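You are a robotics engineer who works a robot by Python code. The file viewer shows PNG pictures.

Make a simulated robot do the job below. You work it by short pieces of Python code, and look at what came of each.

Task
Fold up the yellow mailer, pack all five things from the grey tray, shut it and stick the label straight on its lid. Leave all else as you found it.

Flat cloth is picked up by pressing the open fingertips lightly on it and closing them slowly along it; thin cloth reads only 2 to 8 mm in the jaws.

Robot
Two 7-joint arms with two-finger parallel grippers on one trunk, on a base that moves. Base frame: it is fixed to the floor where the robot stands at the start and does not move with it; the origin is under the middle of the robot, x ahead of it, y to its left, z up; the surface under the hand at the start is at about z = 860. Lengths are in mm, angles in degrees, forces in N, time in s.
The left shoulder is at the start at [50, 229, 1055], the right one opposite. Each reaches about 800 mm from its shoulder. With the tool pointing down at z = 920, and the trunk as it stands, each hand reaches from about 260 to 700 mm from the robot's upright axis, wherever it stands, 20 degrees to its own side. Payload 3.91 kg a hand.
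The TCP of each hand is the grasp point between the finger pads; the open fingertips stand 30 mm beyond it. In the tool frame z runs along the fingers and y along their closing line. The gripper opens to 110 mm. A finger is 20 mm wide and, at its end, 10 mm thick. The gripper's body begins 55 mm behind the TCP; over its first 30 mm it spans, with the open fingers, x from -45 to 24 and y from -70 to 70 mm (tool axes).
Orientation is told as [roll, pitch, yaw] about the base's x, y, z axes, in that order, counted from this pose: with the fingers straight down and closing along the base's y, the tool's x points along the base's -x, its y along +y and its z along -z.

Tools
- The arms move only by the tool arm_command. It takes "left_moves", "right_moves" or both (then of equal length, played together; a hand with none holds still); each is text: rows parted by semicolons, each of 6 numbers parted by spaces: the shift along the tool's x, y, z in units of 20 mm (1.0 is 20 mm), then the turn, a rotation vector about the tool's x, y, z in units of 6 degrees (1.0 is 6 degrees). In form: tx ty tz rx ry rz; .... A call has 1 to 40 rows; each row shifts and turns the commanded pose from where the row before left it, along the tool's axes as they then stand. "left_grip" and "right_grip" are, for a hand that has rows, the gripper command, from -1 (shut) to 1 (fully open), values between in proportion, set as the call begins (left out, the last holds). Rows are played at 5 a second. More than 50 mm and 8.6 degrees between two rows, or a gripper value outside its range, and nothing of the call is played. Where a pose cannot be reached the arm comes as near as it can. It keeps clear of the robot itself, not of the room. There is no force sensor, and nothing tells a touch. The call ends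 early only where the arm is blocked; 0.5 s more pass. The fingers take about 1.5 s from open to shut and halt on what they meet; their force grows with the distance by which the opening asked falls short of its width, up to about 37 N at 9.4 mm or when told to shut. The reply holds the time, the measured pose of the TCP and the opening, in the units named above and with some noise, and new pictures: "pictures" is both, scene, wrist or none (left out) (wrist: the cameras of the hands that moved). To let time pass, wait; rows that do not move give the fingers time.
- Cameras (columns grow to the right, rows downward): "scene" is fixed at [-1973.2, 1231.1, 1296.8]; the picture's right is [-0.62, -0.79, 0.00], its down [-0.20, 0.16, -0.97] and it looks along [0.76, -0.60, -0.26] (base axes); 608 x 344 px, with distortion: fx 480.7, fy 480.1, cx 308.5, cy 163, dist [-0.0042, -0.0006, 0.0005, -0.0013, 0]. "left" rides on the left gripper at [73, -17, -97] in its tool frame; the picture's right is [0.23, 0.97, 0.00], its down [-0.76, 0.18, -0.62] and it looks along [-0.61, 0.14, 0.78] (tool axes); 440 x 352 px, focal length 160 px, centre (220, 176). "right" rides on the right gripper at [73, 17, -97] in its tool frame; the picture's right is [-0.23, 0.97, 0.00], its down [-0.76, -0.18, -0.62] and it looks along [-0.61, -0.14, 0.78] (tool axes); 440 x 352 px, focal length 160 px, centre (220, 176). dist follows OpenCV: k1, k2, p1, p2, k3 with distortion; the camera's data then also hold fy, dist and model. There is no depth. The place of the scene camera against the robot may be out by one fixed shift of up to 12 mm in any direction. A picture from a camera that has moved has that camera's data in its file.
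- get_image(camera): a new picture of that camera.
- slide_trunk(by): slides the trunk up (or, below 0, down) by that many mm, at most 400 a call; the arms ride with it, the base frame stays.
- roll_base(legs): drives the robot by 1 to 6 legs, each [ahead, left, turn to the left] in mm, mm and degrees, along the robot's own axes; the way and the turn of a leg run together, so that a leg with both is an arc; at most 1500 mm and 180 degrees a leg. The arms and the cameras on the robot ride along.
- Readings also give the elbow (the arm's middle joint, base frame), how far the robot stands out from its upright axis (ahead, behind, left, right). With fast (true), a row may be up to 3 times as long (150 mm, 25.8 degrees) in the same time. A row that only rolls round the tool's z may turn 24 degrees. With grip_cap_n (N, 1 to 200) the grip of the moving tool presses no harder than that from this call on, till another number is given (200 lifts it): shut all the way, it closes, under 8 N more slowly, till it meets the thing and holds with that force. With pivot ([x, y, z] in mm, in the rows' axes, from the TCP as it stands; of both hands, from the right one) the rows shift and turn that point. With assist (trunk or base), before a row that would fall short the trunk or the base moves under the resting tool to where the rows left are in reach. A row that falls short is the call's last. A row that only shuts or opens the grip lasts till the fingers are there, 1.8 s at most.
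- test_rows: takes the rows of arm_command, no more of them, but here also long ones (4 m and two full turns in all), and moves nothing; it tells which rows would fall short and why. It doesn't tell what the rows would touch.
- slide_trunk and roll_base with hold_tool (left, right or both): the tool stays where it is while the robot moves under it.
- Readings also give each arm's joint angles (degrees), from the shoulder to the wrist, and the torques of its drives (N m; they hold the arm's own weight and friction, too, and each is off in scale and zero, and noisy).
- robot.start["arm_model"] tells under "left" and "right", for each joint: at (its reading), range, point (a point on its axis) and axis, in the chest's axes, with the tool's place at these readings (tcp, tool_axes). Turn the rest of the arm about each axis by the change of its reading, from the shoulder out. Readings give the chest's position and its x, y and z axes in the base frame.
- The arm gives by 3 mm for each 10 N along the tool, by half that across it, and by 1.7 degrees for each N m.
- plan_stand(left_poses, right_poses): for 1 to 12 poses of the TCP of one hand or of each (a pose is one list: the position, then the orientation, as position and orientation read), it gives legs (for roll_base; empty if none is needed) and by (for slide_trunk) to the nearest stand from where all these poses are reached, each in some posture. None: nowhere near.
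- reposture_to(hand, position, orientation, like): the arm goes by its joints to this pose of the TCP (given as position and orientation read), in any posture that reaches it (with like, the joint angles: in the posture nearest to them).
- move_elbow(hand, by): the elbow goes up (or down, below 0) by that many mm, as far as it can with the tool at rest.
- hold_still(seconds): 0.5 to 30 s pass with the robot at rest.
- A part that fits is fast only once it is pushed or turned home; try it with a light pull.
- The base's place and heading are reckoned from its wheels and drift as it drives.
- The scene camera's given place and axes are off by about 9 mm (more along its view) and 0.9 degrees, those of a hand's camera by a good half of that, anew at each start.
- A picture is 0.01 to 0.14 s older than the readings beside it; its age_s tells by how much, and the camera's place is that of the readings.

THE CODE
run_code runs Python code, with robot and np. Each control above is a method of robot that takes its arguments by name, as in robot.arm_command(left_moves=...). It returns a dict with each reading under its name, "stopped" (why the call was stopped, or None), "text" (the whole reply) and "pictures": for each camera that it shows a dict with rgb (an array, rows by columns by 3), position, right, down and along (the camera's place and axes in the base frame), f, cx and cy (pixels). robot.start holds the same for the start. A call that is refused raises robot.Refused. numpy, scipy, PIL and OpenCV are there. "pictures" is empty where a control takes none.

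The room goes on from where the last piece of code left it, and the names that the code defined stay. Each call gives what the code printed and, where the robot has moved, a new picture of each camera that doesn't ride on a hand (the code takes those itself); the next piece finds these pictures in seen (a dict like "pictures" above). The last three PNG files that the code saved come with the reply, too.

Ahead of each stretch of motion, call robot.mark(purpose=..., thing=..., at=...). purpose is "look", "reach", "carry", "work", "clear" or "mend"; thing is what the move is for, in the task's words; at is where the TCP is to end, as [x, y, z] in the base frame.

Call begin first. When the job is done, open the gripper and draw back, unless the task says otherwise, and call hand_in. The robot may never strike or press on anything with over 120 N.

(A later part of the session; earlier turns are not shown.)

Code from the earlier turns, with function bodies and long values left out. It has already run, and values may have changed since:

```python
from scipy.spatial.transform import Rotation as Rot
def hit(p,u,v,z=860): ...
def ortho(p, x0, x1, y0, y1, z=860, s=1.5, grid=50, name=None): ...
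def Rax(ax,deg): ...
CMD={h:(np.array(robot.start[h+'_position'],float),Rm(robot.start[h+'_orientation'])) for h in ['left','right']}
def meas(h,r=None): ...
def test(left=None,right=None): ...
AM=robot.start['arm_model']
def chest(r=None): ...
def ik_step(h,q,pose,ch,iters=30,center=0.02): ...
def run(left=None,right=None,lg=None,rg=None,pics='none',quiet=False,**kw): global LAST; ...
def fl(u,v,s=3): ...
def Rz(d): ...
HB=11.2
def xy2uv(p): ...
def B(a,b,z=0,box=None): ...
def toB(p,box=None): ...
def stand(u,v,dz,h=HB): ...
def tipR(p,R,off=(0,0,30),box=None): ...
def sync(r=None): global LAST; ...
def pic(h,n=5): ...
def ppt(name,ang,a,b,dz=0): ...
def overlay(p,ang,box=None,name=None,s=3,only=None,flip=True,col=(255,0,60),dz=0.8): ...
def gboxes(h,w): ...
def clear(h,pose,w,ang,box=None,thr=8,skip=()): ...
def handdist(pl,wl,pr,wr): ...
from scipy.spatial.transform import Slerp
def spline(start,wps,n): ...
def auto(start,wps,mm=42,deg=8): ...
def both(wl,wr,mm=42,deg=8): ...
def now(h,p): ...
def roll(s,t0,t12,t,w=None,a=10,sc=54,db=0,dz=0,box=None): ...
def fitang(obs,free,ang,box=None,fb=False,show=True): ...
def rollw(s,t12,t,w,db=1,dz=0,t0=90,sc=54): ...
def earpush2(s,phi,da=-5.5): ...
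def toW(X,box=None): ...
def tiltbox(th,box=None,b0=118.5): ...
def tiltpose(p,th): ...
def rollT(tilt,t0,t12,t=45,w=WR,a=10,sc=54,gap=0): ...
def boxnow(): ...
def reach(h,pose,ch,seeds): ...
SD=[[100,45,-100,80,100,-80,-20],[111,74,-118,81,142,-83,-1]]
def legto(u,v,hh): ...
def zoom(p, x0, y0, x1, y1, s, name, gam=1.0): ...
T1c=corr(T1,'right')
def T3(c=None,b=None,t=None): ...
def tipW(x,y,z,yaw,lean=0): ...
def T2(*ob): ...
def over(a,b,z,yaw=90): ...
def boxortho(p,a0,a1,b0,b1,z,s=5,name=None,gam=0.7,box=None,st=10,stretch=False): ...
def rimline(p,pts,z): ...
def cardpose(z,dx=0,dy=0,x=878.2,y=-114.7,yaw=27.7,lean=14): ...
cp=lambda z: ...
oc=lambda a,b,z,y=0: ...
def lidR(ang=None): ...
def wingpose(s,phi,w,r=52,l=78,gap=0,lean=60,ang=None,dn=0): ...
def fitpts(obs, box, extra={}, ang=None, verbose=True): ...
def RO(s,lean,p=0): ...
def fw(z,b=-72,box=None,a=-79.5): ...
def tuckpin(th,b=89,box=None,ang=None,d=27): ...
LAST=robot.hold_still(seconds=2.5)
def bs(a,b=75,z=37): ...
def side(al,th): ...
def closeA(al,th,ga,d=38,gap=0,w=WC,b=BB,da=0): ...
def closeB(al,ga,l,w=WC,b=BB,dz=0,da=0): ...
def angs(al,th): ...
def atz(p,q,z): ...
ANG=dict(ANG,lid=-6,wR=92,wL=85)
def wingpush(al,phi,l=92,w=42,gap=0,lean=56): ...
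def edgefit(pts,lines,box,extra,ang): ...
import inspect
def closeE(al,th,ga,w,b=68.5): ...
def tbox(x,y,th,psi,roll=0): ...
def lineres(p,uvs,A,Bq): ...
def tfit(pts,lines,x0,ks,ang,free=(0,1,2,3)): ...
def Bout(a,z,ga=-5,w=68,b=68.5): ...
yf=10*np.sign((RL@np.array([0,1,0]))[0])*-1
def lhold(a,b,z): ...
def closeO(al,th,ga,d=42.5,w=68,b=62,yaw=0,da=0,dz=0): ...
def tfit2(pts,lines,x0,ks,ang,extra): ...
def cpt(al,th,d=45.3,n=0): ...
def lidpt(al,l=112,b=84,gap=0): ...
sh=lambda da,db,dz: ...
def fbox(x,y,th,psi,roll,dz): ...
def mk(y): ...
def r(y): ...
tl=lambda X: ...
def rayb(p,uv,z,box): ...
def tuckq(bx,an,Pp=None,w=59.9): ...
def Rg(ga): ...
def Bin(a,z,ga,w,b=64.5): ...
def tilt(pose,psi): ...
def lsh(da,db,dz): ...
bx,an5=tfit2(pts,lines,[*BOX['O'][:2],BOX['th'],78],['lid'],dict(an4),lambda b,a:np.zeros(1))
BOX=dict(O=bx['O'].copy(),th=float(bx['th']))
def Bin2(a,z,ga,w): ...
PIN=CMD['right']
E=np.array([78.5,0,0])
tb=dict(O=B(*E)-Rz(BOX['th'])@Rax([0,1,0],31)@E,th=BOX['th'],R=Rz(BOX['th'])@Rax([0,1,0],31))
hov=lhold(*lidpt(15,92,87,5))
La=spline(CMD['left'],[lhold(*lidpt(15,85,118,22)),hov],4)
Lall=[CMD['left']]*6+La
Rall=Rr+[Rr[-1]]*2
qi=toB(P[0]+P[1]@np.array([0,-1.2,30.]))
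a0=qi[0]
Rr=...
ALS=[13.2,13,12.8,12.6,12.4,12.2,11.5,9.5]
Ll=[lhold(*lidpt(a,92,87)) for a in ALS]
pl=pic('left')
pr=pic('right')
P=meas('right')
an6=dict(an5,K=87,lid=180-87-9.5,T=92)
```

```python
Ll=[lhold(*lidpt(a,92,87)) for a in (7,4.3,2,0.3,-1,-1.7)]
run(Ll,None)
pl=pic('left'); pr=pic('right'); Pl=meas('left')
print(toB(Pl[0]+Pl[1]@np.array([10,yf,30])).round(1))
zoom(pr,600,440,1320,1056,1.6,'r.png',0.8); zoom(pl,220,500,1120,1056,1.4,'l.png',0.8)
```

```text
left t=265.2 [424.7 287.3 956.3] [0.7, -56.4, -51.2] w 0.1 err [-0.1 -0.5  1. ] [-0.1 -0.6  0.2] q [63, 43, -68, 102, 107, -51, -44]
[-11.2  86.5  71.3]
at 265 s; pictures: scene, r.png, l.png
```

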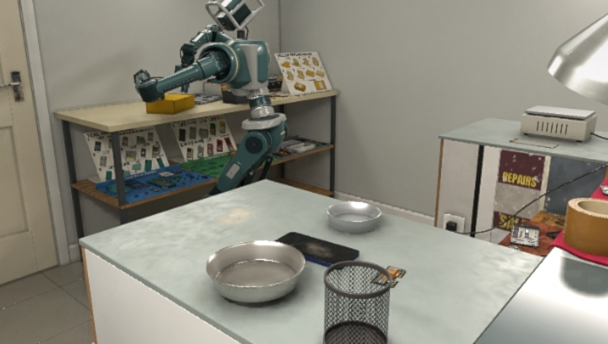

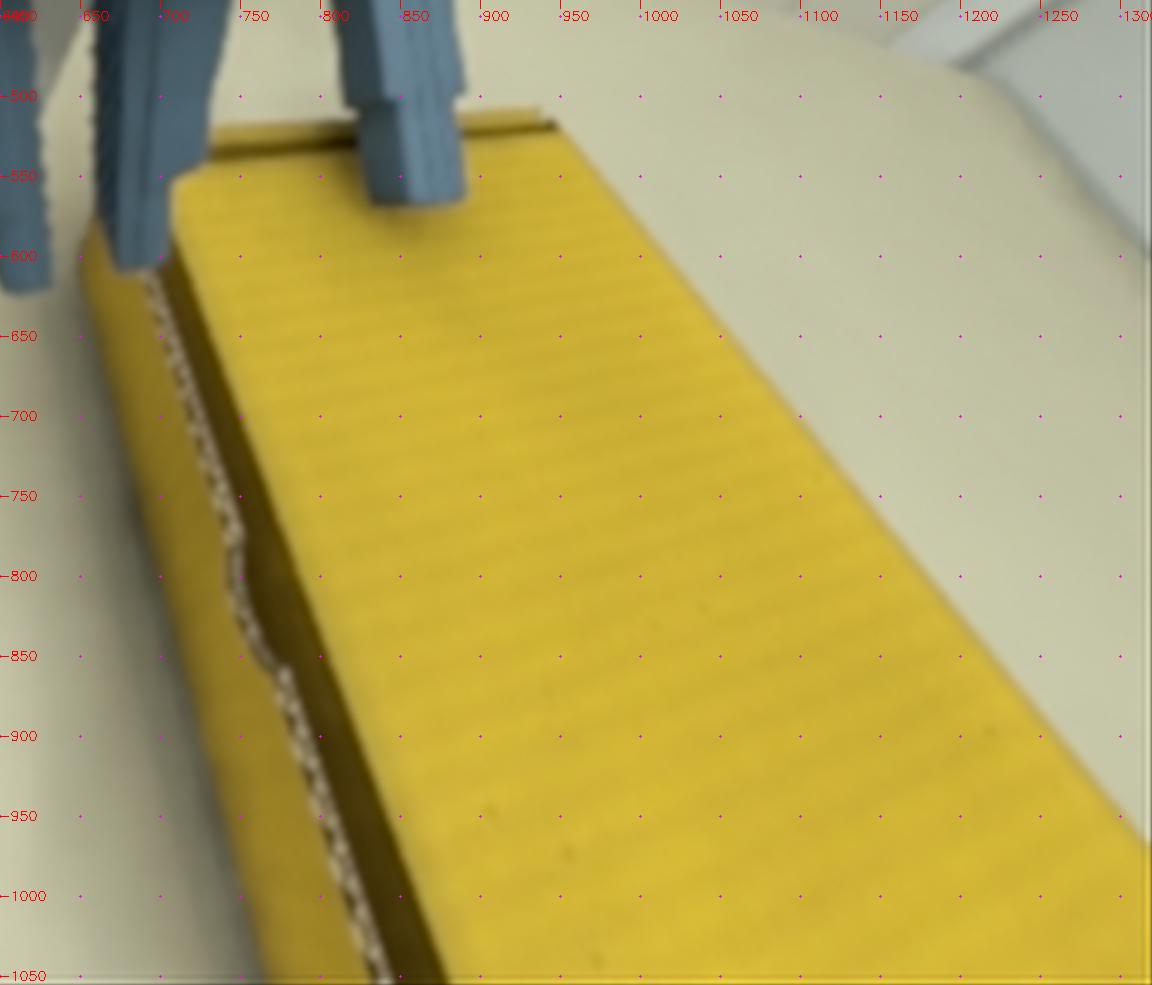

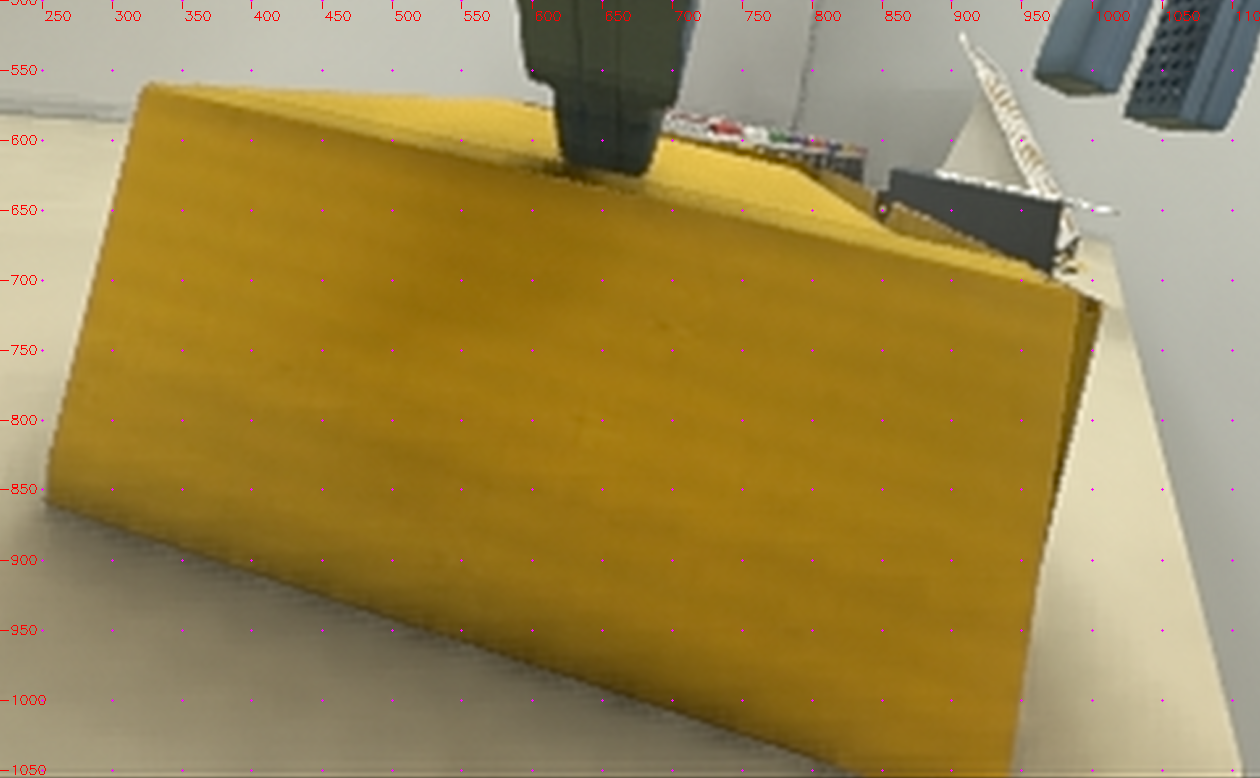

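```python
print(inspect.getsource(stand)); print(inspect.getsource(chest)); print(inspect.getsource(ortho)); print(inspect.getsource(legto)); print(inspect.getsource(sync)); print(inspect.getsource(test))
print(type(T1c), SD if len(str(SD))<600 else type(SD))
zoom(pl,840,560,1060,740,5,'l.png',0.9)
zoom(T1c,0,0,1320,1056,1,'r.png',1)
```

```text
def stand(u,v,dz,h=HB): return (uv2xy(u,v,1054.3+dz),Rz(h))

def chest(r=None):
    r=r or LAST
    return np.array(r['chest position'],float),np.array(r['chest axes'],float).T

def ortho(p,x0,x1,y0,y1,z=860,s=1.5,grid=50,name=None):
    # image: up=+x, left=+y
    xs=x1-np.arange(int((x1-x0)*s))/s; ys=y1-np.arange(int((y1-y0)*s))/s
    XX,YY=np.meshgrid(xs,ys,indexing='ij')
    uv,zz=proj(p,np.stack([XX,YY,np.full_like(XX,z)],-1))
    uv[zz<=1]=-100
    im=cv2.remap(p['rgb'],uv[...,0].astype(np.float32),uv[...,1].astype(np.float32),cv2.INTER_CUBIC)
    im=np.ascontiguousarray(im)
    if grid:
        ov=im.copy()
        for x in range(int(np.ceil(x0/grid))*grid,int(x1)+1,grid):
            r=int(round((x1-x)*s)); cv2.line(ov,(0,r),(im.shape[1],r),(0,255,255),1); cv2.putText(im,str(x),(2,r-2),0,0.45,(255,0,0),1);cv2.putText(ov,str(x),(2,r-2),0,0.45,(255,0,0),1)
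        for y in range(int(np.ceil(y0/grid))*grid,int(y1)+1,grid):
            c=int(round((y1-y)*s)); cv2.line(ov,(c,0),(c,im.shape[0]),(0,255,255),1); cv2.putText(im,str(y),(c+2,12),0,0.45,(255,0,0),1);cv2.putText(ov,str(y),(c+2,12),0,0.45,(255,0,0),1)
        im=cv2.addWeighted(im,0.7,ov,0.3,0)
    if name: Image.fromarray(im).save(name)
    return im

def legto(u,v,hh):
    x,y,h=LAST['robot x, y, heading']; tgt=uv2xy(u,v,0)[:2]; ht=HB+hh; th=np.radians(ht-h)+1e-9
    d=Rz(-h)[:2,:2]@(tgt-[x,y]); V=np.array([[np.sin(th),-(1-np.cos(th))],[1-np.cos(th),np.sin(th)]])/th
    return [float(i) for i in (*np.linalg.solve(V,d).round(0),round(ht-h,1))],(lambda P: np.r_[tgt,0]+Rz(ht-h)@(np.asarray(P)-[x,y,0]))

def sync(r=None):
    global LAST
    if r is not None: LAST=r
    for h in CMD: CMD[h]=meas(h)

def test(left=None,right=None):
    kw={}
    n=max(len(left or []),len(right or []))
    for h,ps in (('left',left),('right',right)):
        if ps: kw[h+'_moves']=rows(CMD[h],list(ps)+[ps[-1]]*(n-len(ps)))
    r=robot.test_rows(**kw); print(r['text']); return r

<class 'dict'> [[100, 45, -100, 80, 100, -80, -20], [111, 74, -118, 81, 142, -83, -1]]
at 265 s; pictures: l.png, r.png
```

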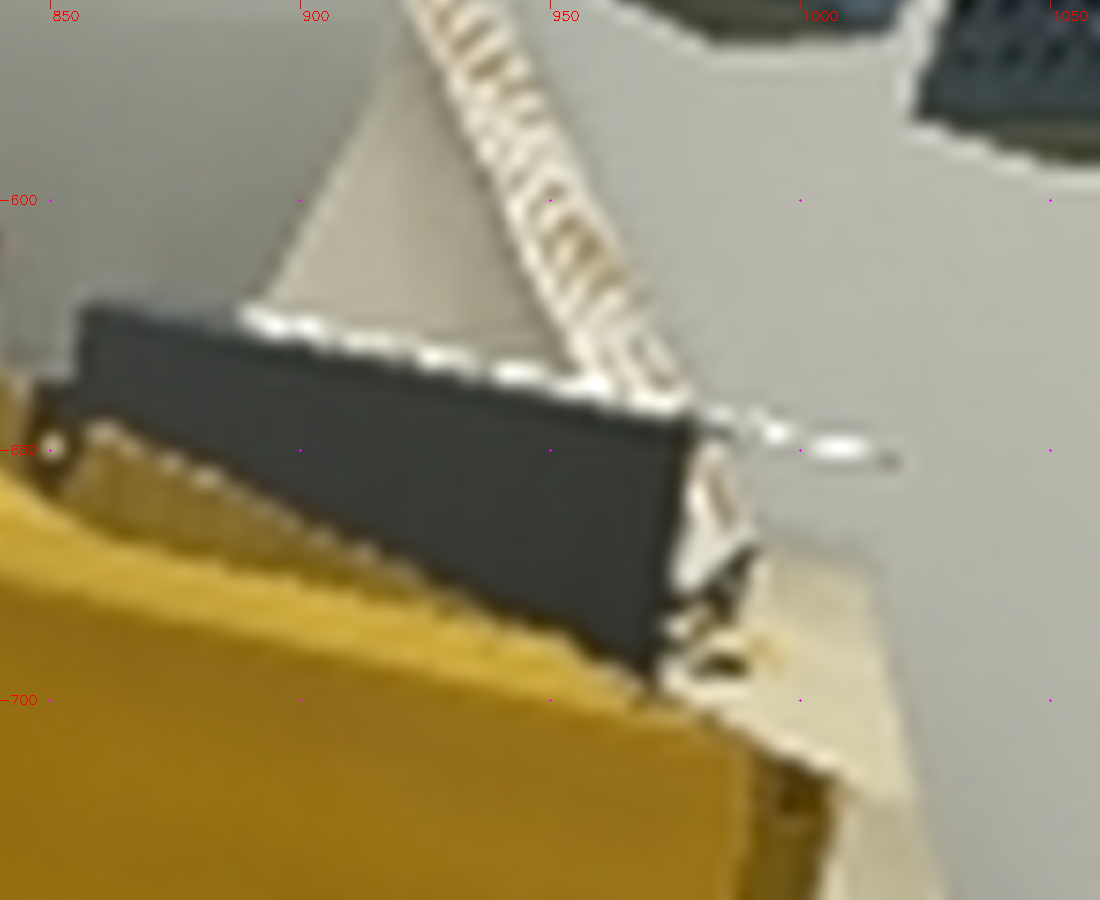

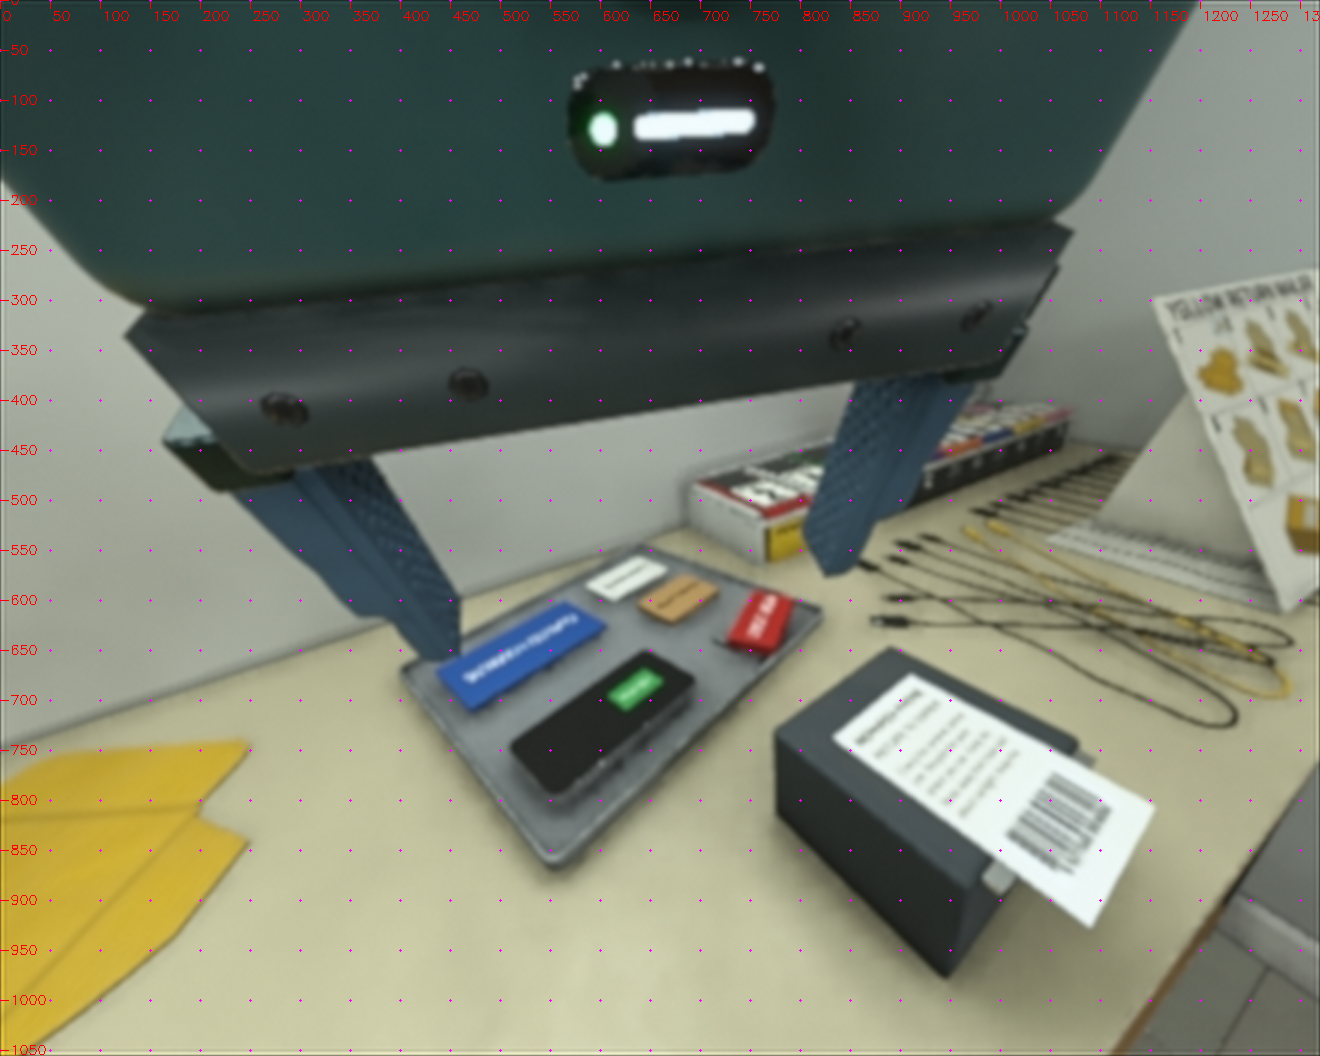

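```python
cs=[hit(T1c,*fl(*uv),926) if hit.__code__.co_argcount==4 else hit(T1c,fl(*uv),926) for uv in ((1091,928),(1155,807),(912,674),(832,737),(993,897),(1096,759))]
for c in cs: print(np.round(c,1),xy2uv(c).round())
LC=(cs[0]+cs[1])/2; LH=np.degrees(np.arctan2(*((cs[2]+cs[3])/2-LC)[[1,0]])); print(LC,LH,np.linalg.norm(cs[0]-cs[1]),np.linalg.norm(cs[2]-cs[3]),np.linalg.norm((cs[2]+cs[3])/2-LC))
def Rpin(head,up,pitch=0):
    z=np.array([1.,0,0]); y=np.array([0,0,float(up)]); R=np.stack([np.cross(y,z),y,z],1)
    return Rz(head)@Rax([0,1,0],pitch+1e-9)@R
lo,hi=np.array(AM['right']['range']).T
def track(h,q,path,ch):
    lo,hi=np.array(AM[h]['range']).T; worst=999; e=0
    for p in path:
        q,ep,er=ik_step(h,q,p,ch,iters=14); e=max(e,ep,er*3); worst=min(worst,np.minimum(q-lo,hi-q).min())
    return q,round(worst),round(e,1)
q0=np.array(LAST['right_joint angles']); x0,y0,h0=LAST['robot x, y, heading']
res=[]
for (back,turn) in ((0,0),(0,-15),(0,-25),(100,0),(100,-15),(180,0),(180,-15)):
  for dz in (80,200):
    c=np.array([x0,y0,0])-back*Rz(HB)[:,0]; ch=(np.array([c[0],c[1],1054.3+dz]),Rz(h0+turn))
    st=(ch[0]+ch[1]@(chest()[1].T@(CMD['right'][0]-chest()[0])),Rz(turn)@CMD['right'][1])
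    for up in (-1,1):
      for de in (0,25):
        R=Rpin(LH+de,up); g_=(LC+Rz(LH)@[14,0,0]-R[:,2]*30,R); pre=(g_[0]-R[:,2]*45+[0,0,10],R)
        p1=auto(st,[(pre[0]+[0,60,90],Rpin(LH+de,up,30)),pre,g_],60,12)
        q1,w1,e1=track('right',q0,p1,ch)
        Rp=Rz(BOX['th'])@Rax([0,1,0],7)@Rpin(de,up); pp=(B(-43,-18,85)-Rp[:,2]*30,Rp)
        q2,w2,e2=track('right',q1,auto(g_,[(g_[0]+[-10,0,50],R),(pp[0]+[0,0,40],Rp),pp],60,12),ch)
        print(back,turn,dz,up,de,'|',w1,e1,q1.round().astype(int),'|',w2,e2,q2.round().astype(int))
```

```text
[ 429.7 -201.1  926. ] [ 382. -281.  926.]
[ 453.4 -275.4  926. ] [ 391. -358.  926.]
[ 566.  -242.9  926. ] [ 508. -348.  926.]
[ 542.8 -166.2  926. ] [ 500. -268.  926.]
[ 450.1 -177.   926. ] [ 407. -261.  926.]
[ 480.4 -278.5  926. ] [ 417. -367.  926.]
[ 441.55641718 -238.2169861   926.        ] 16.617923257764676 77.99929242323442 80.12986226261886 117.74273032308103
0 0 80 -1 0 | 1 264.1 [ 169  146  -71  143  100  -95 -135] | 1 266.1 [ 18  33 -64 137 -46 -79 -23]
0 0 80 -1 25 | 1 203.5 [ 169  146  -76  143  109 -108 -149] | 1 182.3 [  83   53 -128  139  139   67 -155]
0 0 80 1 0 | 1 303.4 [ 169  146  -66  143   89  -98 -171] | 1 302.9 [  81   28 -124  137  -20 -111 -157]
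0 0 80 1 25 | 1 178.2 [  95  146 -140  126  163  -52  -50] | 1 144.2 [  64   58 -107  139  140   59   15]
0 0 200 -1 0 | 1 368.1 [ -47   70  -51  117  -91 -102   50] | 6 0.0 [ -1  28 -56 118 -65 -58  -9]
0 0 200 -1 25 | 1 285.7 [ -23   83  -82  108 -102 -100   63] | 9 0.0 [ 11  49 -64 120 -64 -36  13]
0 0 200 1 0 | 1 238.6 [  51  -22 -146  140   83 -114  -11] | 1 216.8 [  59   29 -123  118  -38 -102 -155]
0 0 200 1 25 | 1 215.6 [ 112  146 -146  109  163  -51  -57] | 1 234.9 [  46   52 -105  120  118   56   28]
0 -15 80 -1 0 | 1 280.1 [  14   95 -101  143  -85  -91   41] | 1 105.2 [ 25  21 -70 128 -39 -70 -28]
0 -15 80 -1 25 | 1 205.1 [ 118  146 -139  135  133  -40 -171] | 1 77.9 [  89   33 -127  129  144   60 -149]
0 -15 80 1 0 | 1 323.6 [  14   95 -101  143  -85  -91 -139] | 1 105.1 [  92   10 -129  128  -10 -100 -147]
0 -15 80 1 25 | 1 154.5 [ 109  146 -143  132  163  -33  -36] | 1 78.9 [  78   39 -115  129  145   54   21]
0 -15 200 -1 0 | 1 336.7 [  0  75 -88 119 -86 -92  45] | 8 0.0 [ 14  22 -70 110 -58 -54 -10]
0 -15 200 -1 25 | 1 276.1 [  23   84 -111  110   74   80 -114] | 12 0.0 [  63   33 -120  111  124   54 -146]
0 -15 200 1 0 | 1 158.5 [   4   75  -92  119  -85  -93 -134] | 8 0.0 [  67   14 -128  110  -31  -93 -152]
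0 -15 200 1 25 | 1 145.0 [  21   84 -108  110   74   79   66] | 12 0.0 [ 33  38 -83 111 122  31  13]
0 -25 80 -1 0 | 1 316.8 [  38   90 -111  143  -79  -75   37] | 1 93.8 [ 34  15 -78 122 -34 -67 -25]
0 -25 80 -1 25 | 1 171.0 [ 130  146 -146  132  126  -35 -171] | 1 38.0 [  91   22 -126  122  145   54 -144]
0 -25 80 1 0 | 1 321.2 [  69   90 -141  143  101   75   37] | 1 92.9 [ 18  10 -64 122 145  57 -41]
0 -25 80 1 25 | 1 137.9 [ 123  146 -146  132  147  -28  -16] | 1 88.8 [  83   26 -118  122  146   49   27]
0 -25 200 -1 0 | 1 196.4 [ 17  72 -96 119 -85 -80  43] | 10 0.0 [ 21  16 -77 105 -54 -51 -10]
0 -25 200 -1 25 | 1 163.8 [  34   80 -110  110   71   66 -111] | 16 0.0 [  65   23 -119  104  124   47 -144]
0 -25 200 1 0 | 1 233.5 [-10  70 -65 119 -89 -71 171] | 1 146.0 [-12  -5 -40 105 -44 -18 123]
0 -25 200 1 25 | 1 91.5 [  35   80 -112  110   71   66   69] | 16 0.0 [ 42  29 -92 104 124  28  16]
100 0 80 -1 0 | 1 229.3 [  26  103 -109  139  -74  -94   53] | 1 70.8 [ 39  44 -71 127 -30 -72  -8]
100 0 80 -1 25 | 1 133.6 [ 121  146 -130  129  136  -36 -171] | 1 100.1 [  86   58 -122  124  139   47 -146]
100 0 80 1 0 | 1 250.1 [  27  103 -111  139  -74  -94 -127] | 1 70.7 [  91   37 -127  127  -16  -89 -151]
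100 0 80 1 25 | 1 80.9 [ 112  146 -135  125  163  -31  -32] | 1 71.0 [  78   60 -112  124  140   43   29]
100 0 200 -1 0 | 1 257.7 [ -4  80 -84 116 -73 -98  55] | 11 0.0 [ 19  36 -62 109 -51 -57   0]
100 0 200 -1 25 | 1 172.4 [ 118  146 -146  106   11   40  -63] | 1 324.1 [  59   52 -109  107  -62  -46   43]
100 0 200 1 0 | 1 164.9 [  -1   80  -87  116  -73  -99 -125] | 11 0.0 [  67   35 -122  109  -33  -85 -148]
100 0 200 1 25 | 1 70.8 [  18   87 -108  104   86   89   73] | 18 0.0 [ 30  52 -72 107 116  30  30]
100 -15 80 -1 0 | 1 212.7 [  49   93 -111  137  -67  -73   41] | 1 36.8 [ 49  28 -78 115 -26 -64 -11]
100 -15 80 -1 25 | 1 74.6 [ 136  146 -146  125  127  -28 -171] | 1 10.2 [  89   36 -122  112  140   41 -139]
100 -15 80 1 0 | 1 233.2 [  41   93 -103  137  -67  -74 -139] | 1 36.5 [  94   18 -127  115  -12  -79 -147]
100 -15 80 1 25 | 1 47.1 [ 131  146 -146  125  143  -23   -8] | 1 5.9 [  85   38 -116  112  141   39   36]
100 -15 200 -1 0 | 1 113.5 [ 24  74 -97 114 -74 -81  48] | 16 0.0 [ 33  24 -75  98 -47 -51   0]
100 -15 200 -1 25 | 1 127.3 [ 139  146 -146  108  -29   33  -31] | 1 499.7 [ 164  146 -146  143 -163   32   89]
100 -15 200 1 0 | 1 92.9 [  27   74 -100  114  -73  -82 -132] | 16 0.0 [  71   18 -124   98  -30  -75 -147]
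100 -15 200 1 25 | 1 127.2 [ 139  146 -146  108  -29   33  149] | 1 324.3 [ 20  26 -50  95   5  -6 120]
180 0 80 -1 0 | 1 127.1 [  50  104 -114  132  -64  -76   52] | 1 1.0 [ 51  47 -75 114 -23 -61  -1]
180 0 80 -1 25 | 1 67.0 [ 133  146 -133  118  132  -29 -171] | 1 38.3 [  85   57 -116  109  133   33 -135]
180 0 80 1 0 | 1 137.1 [  39  103 -104  132  -63  -78 -127] | 1 1.0 [  92   41 -125  114  -16  -72 -149]
180 0 80 1 25 | 1 31.0 [ 124  146 -137  117  162  -23  -21] | 1 10.3 [  80   58 -109  109  135   31   41]
180 0 200 -1 0 | 1 85.1 [ 22  81 -98 110 -65 -88  59] | 19 0.0 [ 35  39 -71  98 -44 -53  11]
180 0 200 -1 25 | 1 66.7 [ 134  146 -146   99   -8   34  -43] | 1 413.0 [ 164  146 -146  131 -163   19   92]
180 0 200 1 0 | 1 67.6 [  21   81  -97  110  -65  -88 -121] | 19 0.0 [  70   37 -119   98  -32  -70 -144]
180 0 200 1 25 | 5 0.0 [  34   86 -113   97   88   78   80] | 29 0.0 [ 38  49 -72  92 104  21  48]
180 -15 80 -1 0 | 1 55.4 [  55   87 -104  127  -56  -64   40] | 8 0.0 [ 57  27 -80 101 -21 -53  -5]
180 -15 80 -1 25 | 4 0.0 [  62   94 -107  114   81   42  -99] | 20 0.0 [  85   34 -114   95  130   27 -128]
180 -15 80 1 0 | 1 66.6 [  22   86  -70  127  -57  -62 -141] | 8 0.0 [  93   20 -125  101  -13  -63 -146]
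180 -15 80 1 25 | 9 0.0 [  71   94 -116  114   80   41   82] | 20 0.0 [  82   35 -109   95  131   25   48]
180 -15 200 -1 0 | 1 2.1 [ 34  71 -95 106 -67 -71  50] | 25 0.0 [ 43  22 -77  84 -44 -43   8]
180 -15 200 -1 25 | 4 0.0 [  44   76 -105   94 -100  -58   81] | 36 0.0 [ 44  28 -72  78 -99  -9  65]
180 -15 200 1 0 | 1 0.0 [  41   70 -103  106  -66  -73 -129] | 22 0.0 [  72   18 -120   84  -30  -60 -143]
180 -15 200 1 25 | 1 155.5 [ 156  146 -146  100  -49   34  167] | 1 374.7 [ 36  25 -59  78  14   2 123]
at 265 s; pictures: none, as the robot has not moved
```

```python
ql=np.array(LAST['left_joint angles'])
def Rlp(lean,p,yaw=0): return Rz(yaw)@RO(1,lean,-p)
for (back,side_,turn) in ((170,0,-20),(170,0,-30),(170,60,-25),(210,0,-20),(210,0,-30),(210,60,-25),(250,0,-25)):
  for dz in (80,):
    c=np.array([x0,y0,0])-back*Rz(HB)[:,0]+side_*Rz(HB)[:,1]; ch=(np.array([c[0],c[1],1054.3+dz]),Rz(h0+turn))
    mvp=lambda p:(ch[0]+ch[1]@(chest()[1].T@(p[0]-chest()[0])),Rz(turn)@p[1])
    st=mvp((CMD['right'][0]+[0,0,20],CMD['right'][1]))
    lp=tipR((45,-18,74),Rlp(30,22)); qq,wl_,el=track('left',ql,auto(mvp((CMD['left'][0]+[0,0,50],CMD['left'][1])),[(lp[0]+[0,0,60],lp[1]),lp],60,12),ch)
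    print('stand',back,side_,turn,'left',wl_,el,qq.round().astype(int))
    for up in (-1,1):
      for de in (10,25):
        R=Rpin(LH+de,up); g_=(LC+Rz(LH)@[14,0,0]-R[:,2]*30,R); pre=(g_[0]-R[:,2]*35+[0,0,3],R)
        p1=auto(st,[(pre[0]+[10,40,80],Rpin(LH+de+10,up,30)),pre,g_],60,12)
        q1,w1,e1=track('right',q0,p1,ch)
        Rp=Rz(BOX['th'])@Rax([0,1,0],7)@Rpin(de,up); pp=(B(-43,-18,85)-Rp[:,2]*30,Rp)
        q2,w2,e2=track('right',q1,auto(g_,[(g_[0]+[-10,0,50],R),(pp[0]+[0,0,40],Rp),pp],60,12),ch)
        print('   ',up,de,'|',w1,e1,q1.round().astype(int),'|',w2,e2,q2.round().astype(int))
```

```text
stand 170 0 -20 left 47 0.0 [ 80  24 -77  67  73 -58 -30]
    -1 10 | 6 0.0 [  62   85 -107  122  -68  -49   50] | 13 0.0 [ 61  26 -83  97 -19 -37  -2]
    -1 25 | 1 102.0 [ 160  146 -146  116  104  -32 -155] | 1 217.8 [ 73  30 -97  92 -42 -18  32]
    1 10 | 1 162.9 [ 147  140 -146  128   -8   -7  138] | 1 143.3 [ 29   9 -40  97   5 -32 112]
    1 25 | 1 101.9 [ 160  146 -146  116  104  -32   25] | 1 218.9 [ 47  26 -61  92  30 -14 115]
stand 170 0 -30 left 45 0.0 [ 78  41 -75  81  70 -60 -23]
    -1 10 | 14 0.0 [ 44  72 -80 117 -65 -37  42] | 19 0.0 [ 61  13 -82  87 -16 -30  -9]
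    -1 25 | 16 0.0 [  -2   22   11  108   92  -42 -152] | 27 0.0 [  43    8  -52   81   61  -21 -110]
    1 10 | 14 0.0 [ -6  44 -11 117  -1  -8 132] | 19 0.0 [ 34   0 -46  87  11 -28 105]
    1 25 | 22 0.0 [ -3  47  -8 108 123 -18  13] | 27 0.0 [  78   15 -104   81  121   15   55]
stand 170 60 -25 left 48 0.0 [ 81  25 -80  72  69 -59 -19]
    -1 10 | 5 0.0 [  69   85 -111  114  -79  -42   64] | 20 0.0 [ 64  30 -87  98 -21 -30   2]
    -1 25 | 1 96.6 [ 169  146 -146  106  106  -44 -158] | 1 227.5 [  80   32 -106   91  113   17 -117]
    1 10 | 1 175.1 [ 150  132 -146  120   -1    1  138] | 1 188.3 [ 33  17 -45  98  13 -28 113]
    1 25 | 1 96.5 [ 169  146 -146  106  106  -44   22] | 1 228.9 [  76   32 -100   91  114   14   57]
stand 210 0 -20 left 38 0.0 [ 81  16 -75  50  77 -58 -41]
    -1 10 | 13 0.0 [  60   81 -101  116  -65  -45   50] | 20 0.0 [ 64  24 -83  88 -19 -31   0]
    -1 25 | 1 133.1 [ 169  146 -146  111   97  -36 -151] | 1 266.5 [ 72  27 -93  81 -55 -11  45]
    1 10 | 1 204.8 [ 153  137 -146  125  -16   -9  148] | 1 197.0 [ 35   9 -41  88   9 -27 111]
    1 25 | 1 138.3 [ 166  146 -146  112  103  -31   26] | 1 267.3 [ 56  25 -69  81  37  -7 115]
stand 210 0 -30 left 47 0.0 [ 79  35 -74  67  73 -59 -31]
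    -1 10 | 20 0.0 [ 27  63 -54 109 -61 -24  32] | 27 0.0 [ 61   9 -78  76 -13 -22 -14]
    -1 25 | 19 0.0 [   5   23    7  100   91  -41 -152] | 27 0.0 [  50    5  -55   68   82  -18 -127]
    1 10 | 22 0.0 [  4  43 -17 109   3  -8 129] | 21 0.0 [ 41  -1 -47  76  16 -23 104]
    1 25 | 26 0.0 [  7  44 -13 100 120 -20  16] | 30 0.0 [ 53   7 -60  68  85 -15  55]
stand 210 60 -25 left 41 0.0 [ 82  18 -77  56  72 -58 -30]
    -1 10 | 16 0.0 [  64   79 -102  107  -77  -38   65] | 28 0.0 [ 66  27 -87  89 -22 -24   5]
    -1 25 | 1 0.0 [   5   18   28   96   91  -58 -157] | 22 0.0 [  39   14  -37   80   77  -29 -130]
    1 10 | 1 209.4 [-14  65  -6 108 -84 -12 171] | 13 0.0 [ 36  12 -41  89  24 -25  99]
    1 25 | 1 0.0 [ -4  46   5  96 130 -29   8] | 38 0.0 [ 43  18 -46  80  82 -22  53]
stand 250 0 -25 left 33 0.0 [ 82  15 -71  38  78 -57 -49]
    -1 10 | 21 0.0 [ 28  65 -53 105 -63 -25  37] | 31 0.0 [ 62  12 -76  71 -14 -18 -11]
    -1 25 | 18 0.0 [   8   22   12   96   91  -42 -154] | 28 0.0 [  50    6  -46   62   88  -22 -138]
    1 10 | 23 0.0 [  4  44 -14 105   3  -8 130] | 24 0.0 [ 44   2 -43  71  22 -20  99]
    1 25 | 26 0.0 [  7  44  -9  96 121 -21  14] | 31 0.0 [ 53   8 -52  62  95 -18  41]
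at 265 s; pictures: none, as the robot has not moved
```

```python
def future(back,side_,turn):
    c=np.array([x0,y0,0])-back*Rz(HB)[:,0]+side_*Rz(HB)[:,1]
    return lambda p:(np.array([x0,y0,0])+Rz(-turn)@(p[0]-c),Rz(-turn)@p[1])
for back,turn in ((220,-30),):
  inv=future(back,0,turn)
  for up in (1,-1):
    for de in (0,12,25):
        R=Rpin(LH+de,up); g_=(LC+Rz(LH)@[14,0,0]-R[:,2]*30,R); pre=(g_[0]-R[:,2]*35+[0,0,3],R)
        look=(pre[0]+[15,10,70],Rpin(LH+de,up,25))
        Rp=Rz(BOX['th'])@Rax([0,1,0],7)@Rpin(de,up); pp=(B(-43,-18,85)-Rp[:,2]*30,Rp)
        p1=auto(CMD['right'],[inv(look)],110,20); p2=auto(inv(look),[inv(pre),inv(g_)],60,12); p3=auto(inv(g_),[inv((g_[0]+[-10,0,50],R)),inv((pp[0]+[0,0,40],Rp)),inv(pp)],90,12)
        print(back,turn,up,de,len(p1),len(p2),len(p3),end=': '); t=test(None,p1+p2+p3)
```

```text
220 -30 1 0 10 3 9: right hand would fall short: row 20, 21, 22 (row 20: the arm would meet the other arm; short by 25.0 mm and 2.0 degrees; the last pose is in reach with the trunk moved by 100.0 mm; with assist the robot looks for a place from which the rows are in reach)
220 -30 1 12 10 3 9: right hand would fall short: row 22 (row 22: the arm would meet the other arm; short by 23.0 mm and 0.0 degrees; the last pose is in reach with the trunk moved by -50.0 mm; with assist the robot looks for a place from which the rows are in reach)
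220 -30 1 25 9 3 9: every row is in reach
220 -30 -1 0 3 3 9: right hand would fall short: row 13, 14, 15 (row 13: the arm would meet the other arm; short by 21.0 mm and 1.0 degrees; the last pose is in reach with the trunk moved by -100.0 mm; with assist the robot looks for a place from which the rows are in reach)
220 -30 -1 12 3 3 9: right hand would fall short: row 15 (row 15: the arm would meet the other arm; short by 23.0 mm and 0.0 degrees; the last pose is in reach with the trunk moved by -50.0 mm; with assist the robot looks for a place from which the rows are in reach)
220 -30 -1 25 4 3 9: every row is in reach
at 265 s; pictures: scene
```

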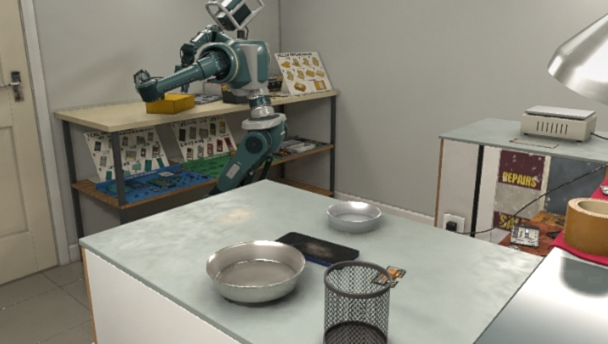

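```python
inv=future(220,0,-30); UP=-1; DE=12
R=Rpin(LH+DE,UP); g_=(LC+Rz(LH)@[14,0,0]-R[:,2]*30,R); pre=(g_[0]-R[:,2]*35+[0,0,3],R)
look=(pre[0]+[5,5,75],Rpin(LH+DE,UP,25)); lk=inv(look)
hov=tipR((45,10,135),Rlp(30,22))
L0=CMD['left']
wl=[(L0[0]+[0,0,16],L0[1]),hov]; wr=[(CMD['right'][0]+Rz(BOX['th'])@[5,-60,25],Slerp([0,1],Rot.from_matrix([CMD['right'][1],lk[1]]))(0.2).as_matrix()),lk]
Ll,Rr=both(wl,wr)
A0=dict(ANG,K=88,lid=92,T=88,F=86)
def lowest(h,pose,w): return min((pose[0]+pose[1]@np.array([x,y_,z]))[2] for lo,hi in gboxes(h,w).values() for x in (lo[0],hi[0]) for y_ in (lo[1],hi[1]) for z in (lo[2],hi[2]))
for q,p in zip(Ll,Rr): print(toB(q[0]).round(),xy2uv(p[0]).round(),round(lowest('right',p,40)),clear('right',p,40,A0,thr=15),clear('left',q,0,A0,thr=5),round(handdist(q,0,p,40)))
print(round(lowest('right',look,40)),xy2uv(look[0]).round())
t=test(Ll,Rr)
```

```text
[ -1. 106. 110.] [ 399.   84. 1009.] 972 [] [] 59
[ -1. 105. 120.] [ 417.   58. 1021.] 982 [] [] 85
[  1. 102. 130.] [ 440.   41. 1021.] 981 [] [] 99
[  4.  96. 138.] [ 465.   25. 1021.] 979 [] [] 110
[  7.  88. 144.] [ 493.   10. 1020.] 978 [] [] 122
[ 12.  78. 150.] [ 523.   -5. 1019.] 976 [] [] 134
[ 17.  65. 154.] [ 556.  -18. 1016.] 974 [] [] 146
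[ 24.  51. 157.] [ 592.  -29. 1013.] 971 [] [] 158
[ 31.  34. 159.] [ 631.  -40. 1007.] 967 [] [] 167
[ 35.  25. 159.] [ 651.  -44. 1004.] 964 [] [] 171
964 [ 345. -334. 1004.]
every row is in reach
at 265 s; pictures: scene
```

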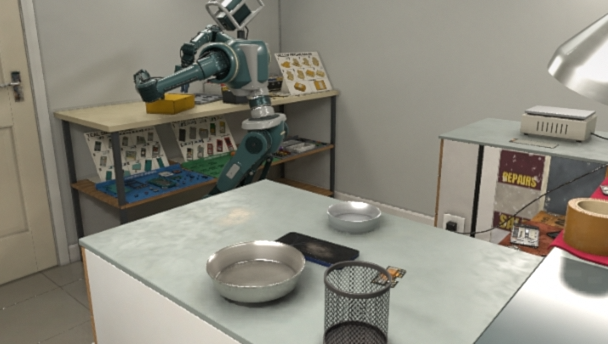

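```python
Ll=[lhold(-10,87,76),lhold(-6,87,88),lhold(0,86,100),lhold(3,85,106)]
print([round(handdist(q,0,CMD['right'],10)) for q in Ll])
robot.mark(purpose='clear',thing='lid of the yellow mailer',at=Ll[-1][0].round().tolist())
run(Ll,None)
pl=pic('left'); pr=pic('right'); Pl=meas('left')
zoom(pr,600,440,1320,1056,1.6,'r.png',0.8); zoom(pl,220,500,1120,1056,1.4,'l.png',0.8)
```

```text
[39, 30, 22, 19]
left t=266.4 [435.1 296.3 988.1] [0.2, -56.2, -50.9] w 0.1 err [-1.8  1.2 -3. ] [-0.1 -0.2  0.1] q [67, 41, -66, 100, 108, -54, -42]
at 266 s; pictures: scene, r.png, l.png
```

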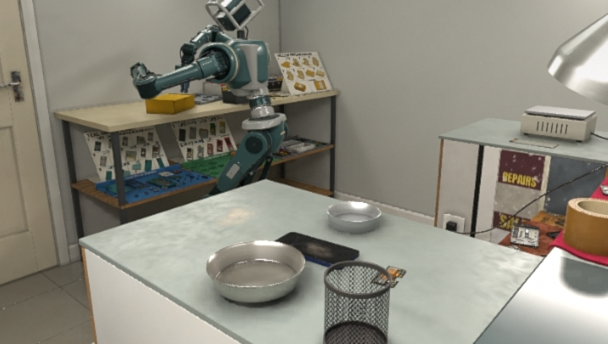

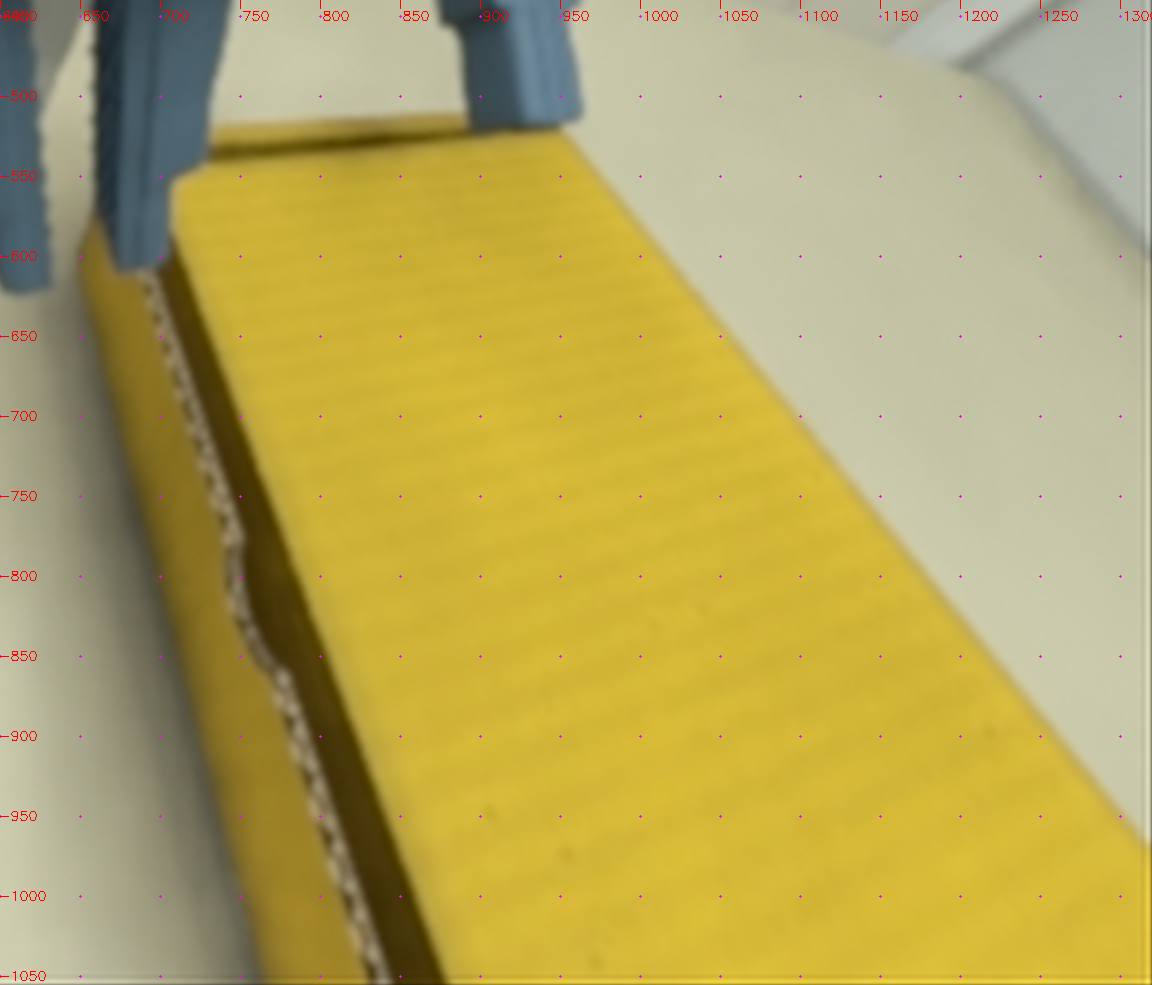

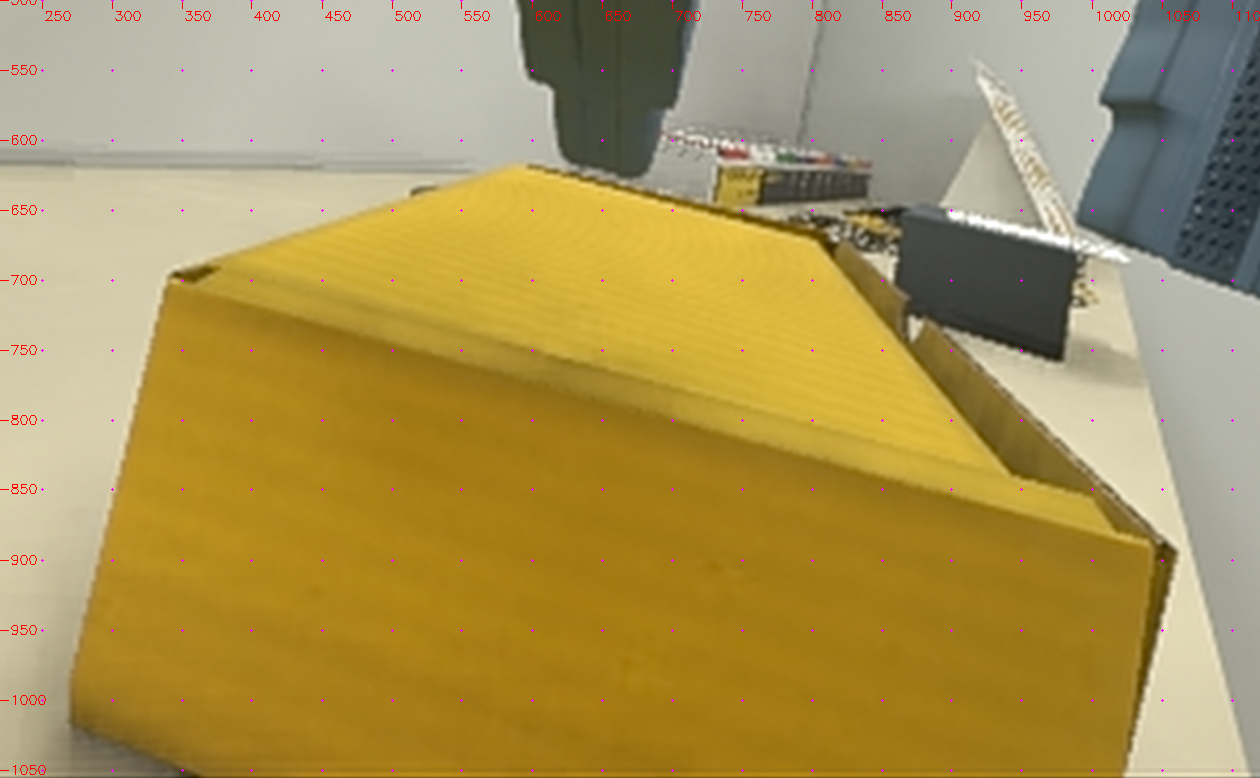

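```python
pts=[(pl,(340,698),'oL',(77.5,188,-1.35)),(pl,(270,1016),'oL',(77.5,117,-1.35)),(pl,(1044,886),'oL',(-77.5,188,-1.35)),(pl,(1060,892),'F',(-146,115.3,0)),(pl,(817,673),'F',(-146,-115.3,0)),(pl,(805,672),'lid',(295,-106,-1.35)),(pl,(588,618),'lid',(146,-106,-1.35))]
lines=[(pl,[(380,690),(480,655),(580,620)],'lid',(146,-106,-1.35),(146,106,-1.35)),
       (pl,[(830,700),(880,760),(935,830)],'lid',(295,-106,-1.35),(295,106,-1.35)),
       (pr,[(712,600),(790,785),(880,1050)],'lid',(295,-106,-1.35),(295,106,-1.35)),
       (pr,[(960,528),(1100,700),(1318,968)],'lid',(146,-106,-1.35),(146,106,-1.35)),
       (pr,[(695,620),(735,730),(800,935),(840,1050)],'F',(-146,-115,0),(-146,115,0)),
       (pr,[(690,780),(768,1052)],'base',(-77.5,-115,-1.35),(-77.5,115,-1.35))]
bx,AC=tfit2(pts,lines,[*BOX['O'][:2],BOX['th'],93,88,86],['lid','K','F'],dict(ANG,T=88),lambda b,a:np.zeros(1))
print('lid back',ppt('lid',AC,146.5,0,-1.35).round(1),'front',ppt('lid',AC,294,0,-1.35).round(1))
BOX=dict(O=bx['O'].copy(),th=float(bx['th']))
uv0=xy2uv(np.array([x0,y0,0.])); print(uv0)
leg,mv=legto(uv0[0]-220,uv0[1],h0-HB-30); print(leg)
plA=pl; PlA=meas('left')
robot.mark(purpose='reach',thing='label on the printer',at=[round(float(v)) for v in g_[0]])
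r=robot.roll_base(legs=[leg],hold_tool='left'); print(r['text']); sync(r)
pl=pic('left'); pr=pic('right')
overlay(pl,AC,BOX,'l.png',only=('F','oL','K','lid')); zoom(pr,0,0,1320,1056,1,'r.png')
```

```text
fit [493.8 205.2  39.9  93.2  88.4  85.2] rel [ 0.2 -1.4  0. ] 0.7 alpha -1.6 
res [-0.4 -3.6  0.4 -0.7  1.8 -2.3  2.9 -0.2 -0.2  1.9  1.   0.8 -0.   0.4
 -0.4 -0.3 -0.2 -0.6 -0.3  0.9  0.   2.7 -0.1  0.5 -0.2 -1.4  0.6  1.5
  0.3  0.7 -0.1  1.4  0. ]
lid back [78.1  0.  73.1] front [-69.3   0.   68.9]
[ 67.33936227 -26.99370832   0.        ]
[-219.0, 38.0, -30.0]
clock: 271.3
left_position: [427.1, 294.3, 987.2]
left_orientation: [0.0, -56.1, -50.6]
left_width: 0.1
left_joint angles: [66.5, 54.0, -58.9, 71.3, 116.4, -58.2, -54.8]
left_joint torques: [15.0, 1.54, 6.91, 2.72, 0.53, 0.26, 0.05]
left_elbow: [27.8, 429.9, 1064.5]
right_position: [200.1, -35.4, 995.7]
right_orientation: [-11.9, 0.0, 99.0]
right_width: 10.6
right_joint angles: [115.0, 17.7, -103.5, 119.1, 96.5, -75.3, 6.6]
right_joint torques: [11.35, 1.36, 5.79, -2.39, -0.18, -0.08, -0.05]
right_elbow: [204.3, -330.8, 1259.5]
trunk travel left (down, up): [-355.0, 148.0]
robot x, y, heading: [-151.7, -66.5, 6.3]
stands out: [645.0, 295.0, 537.0, 364.0]
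chest position: [-151.9, -63.0, 1135.3]
chest axes: [[0.9938, 0.1112, 0.0002], [-0.1112, 0.9938, 0.0001], [-0.0002, -0.0001, 1.0]]
at 271 s; pictures: scene, l.png, r.png
```

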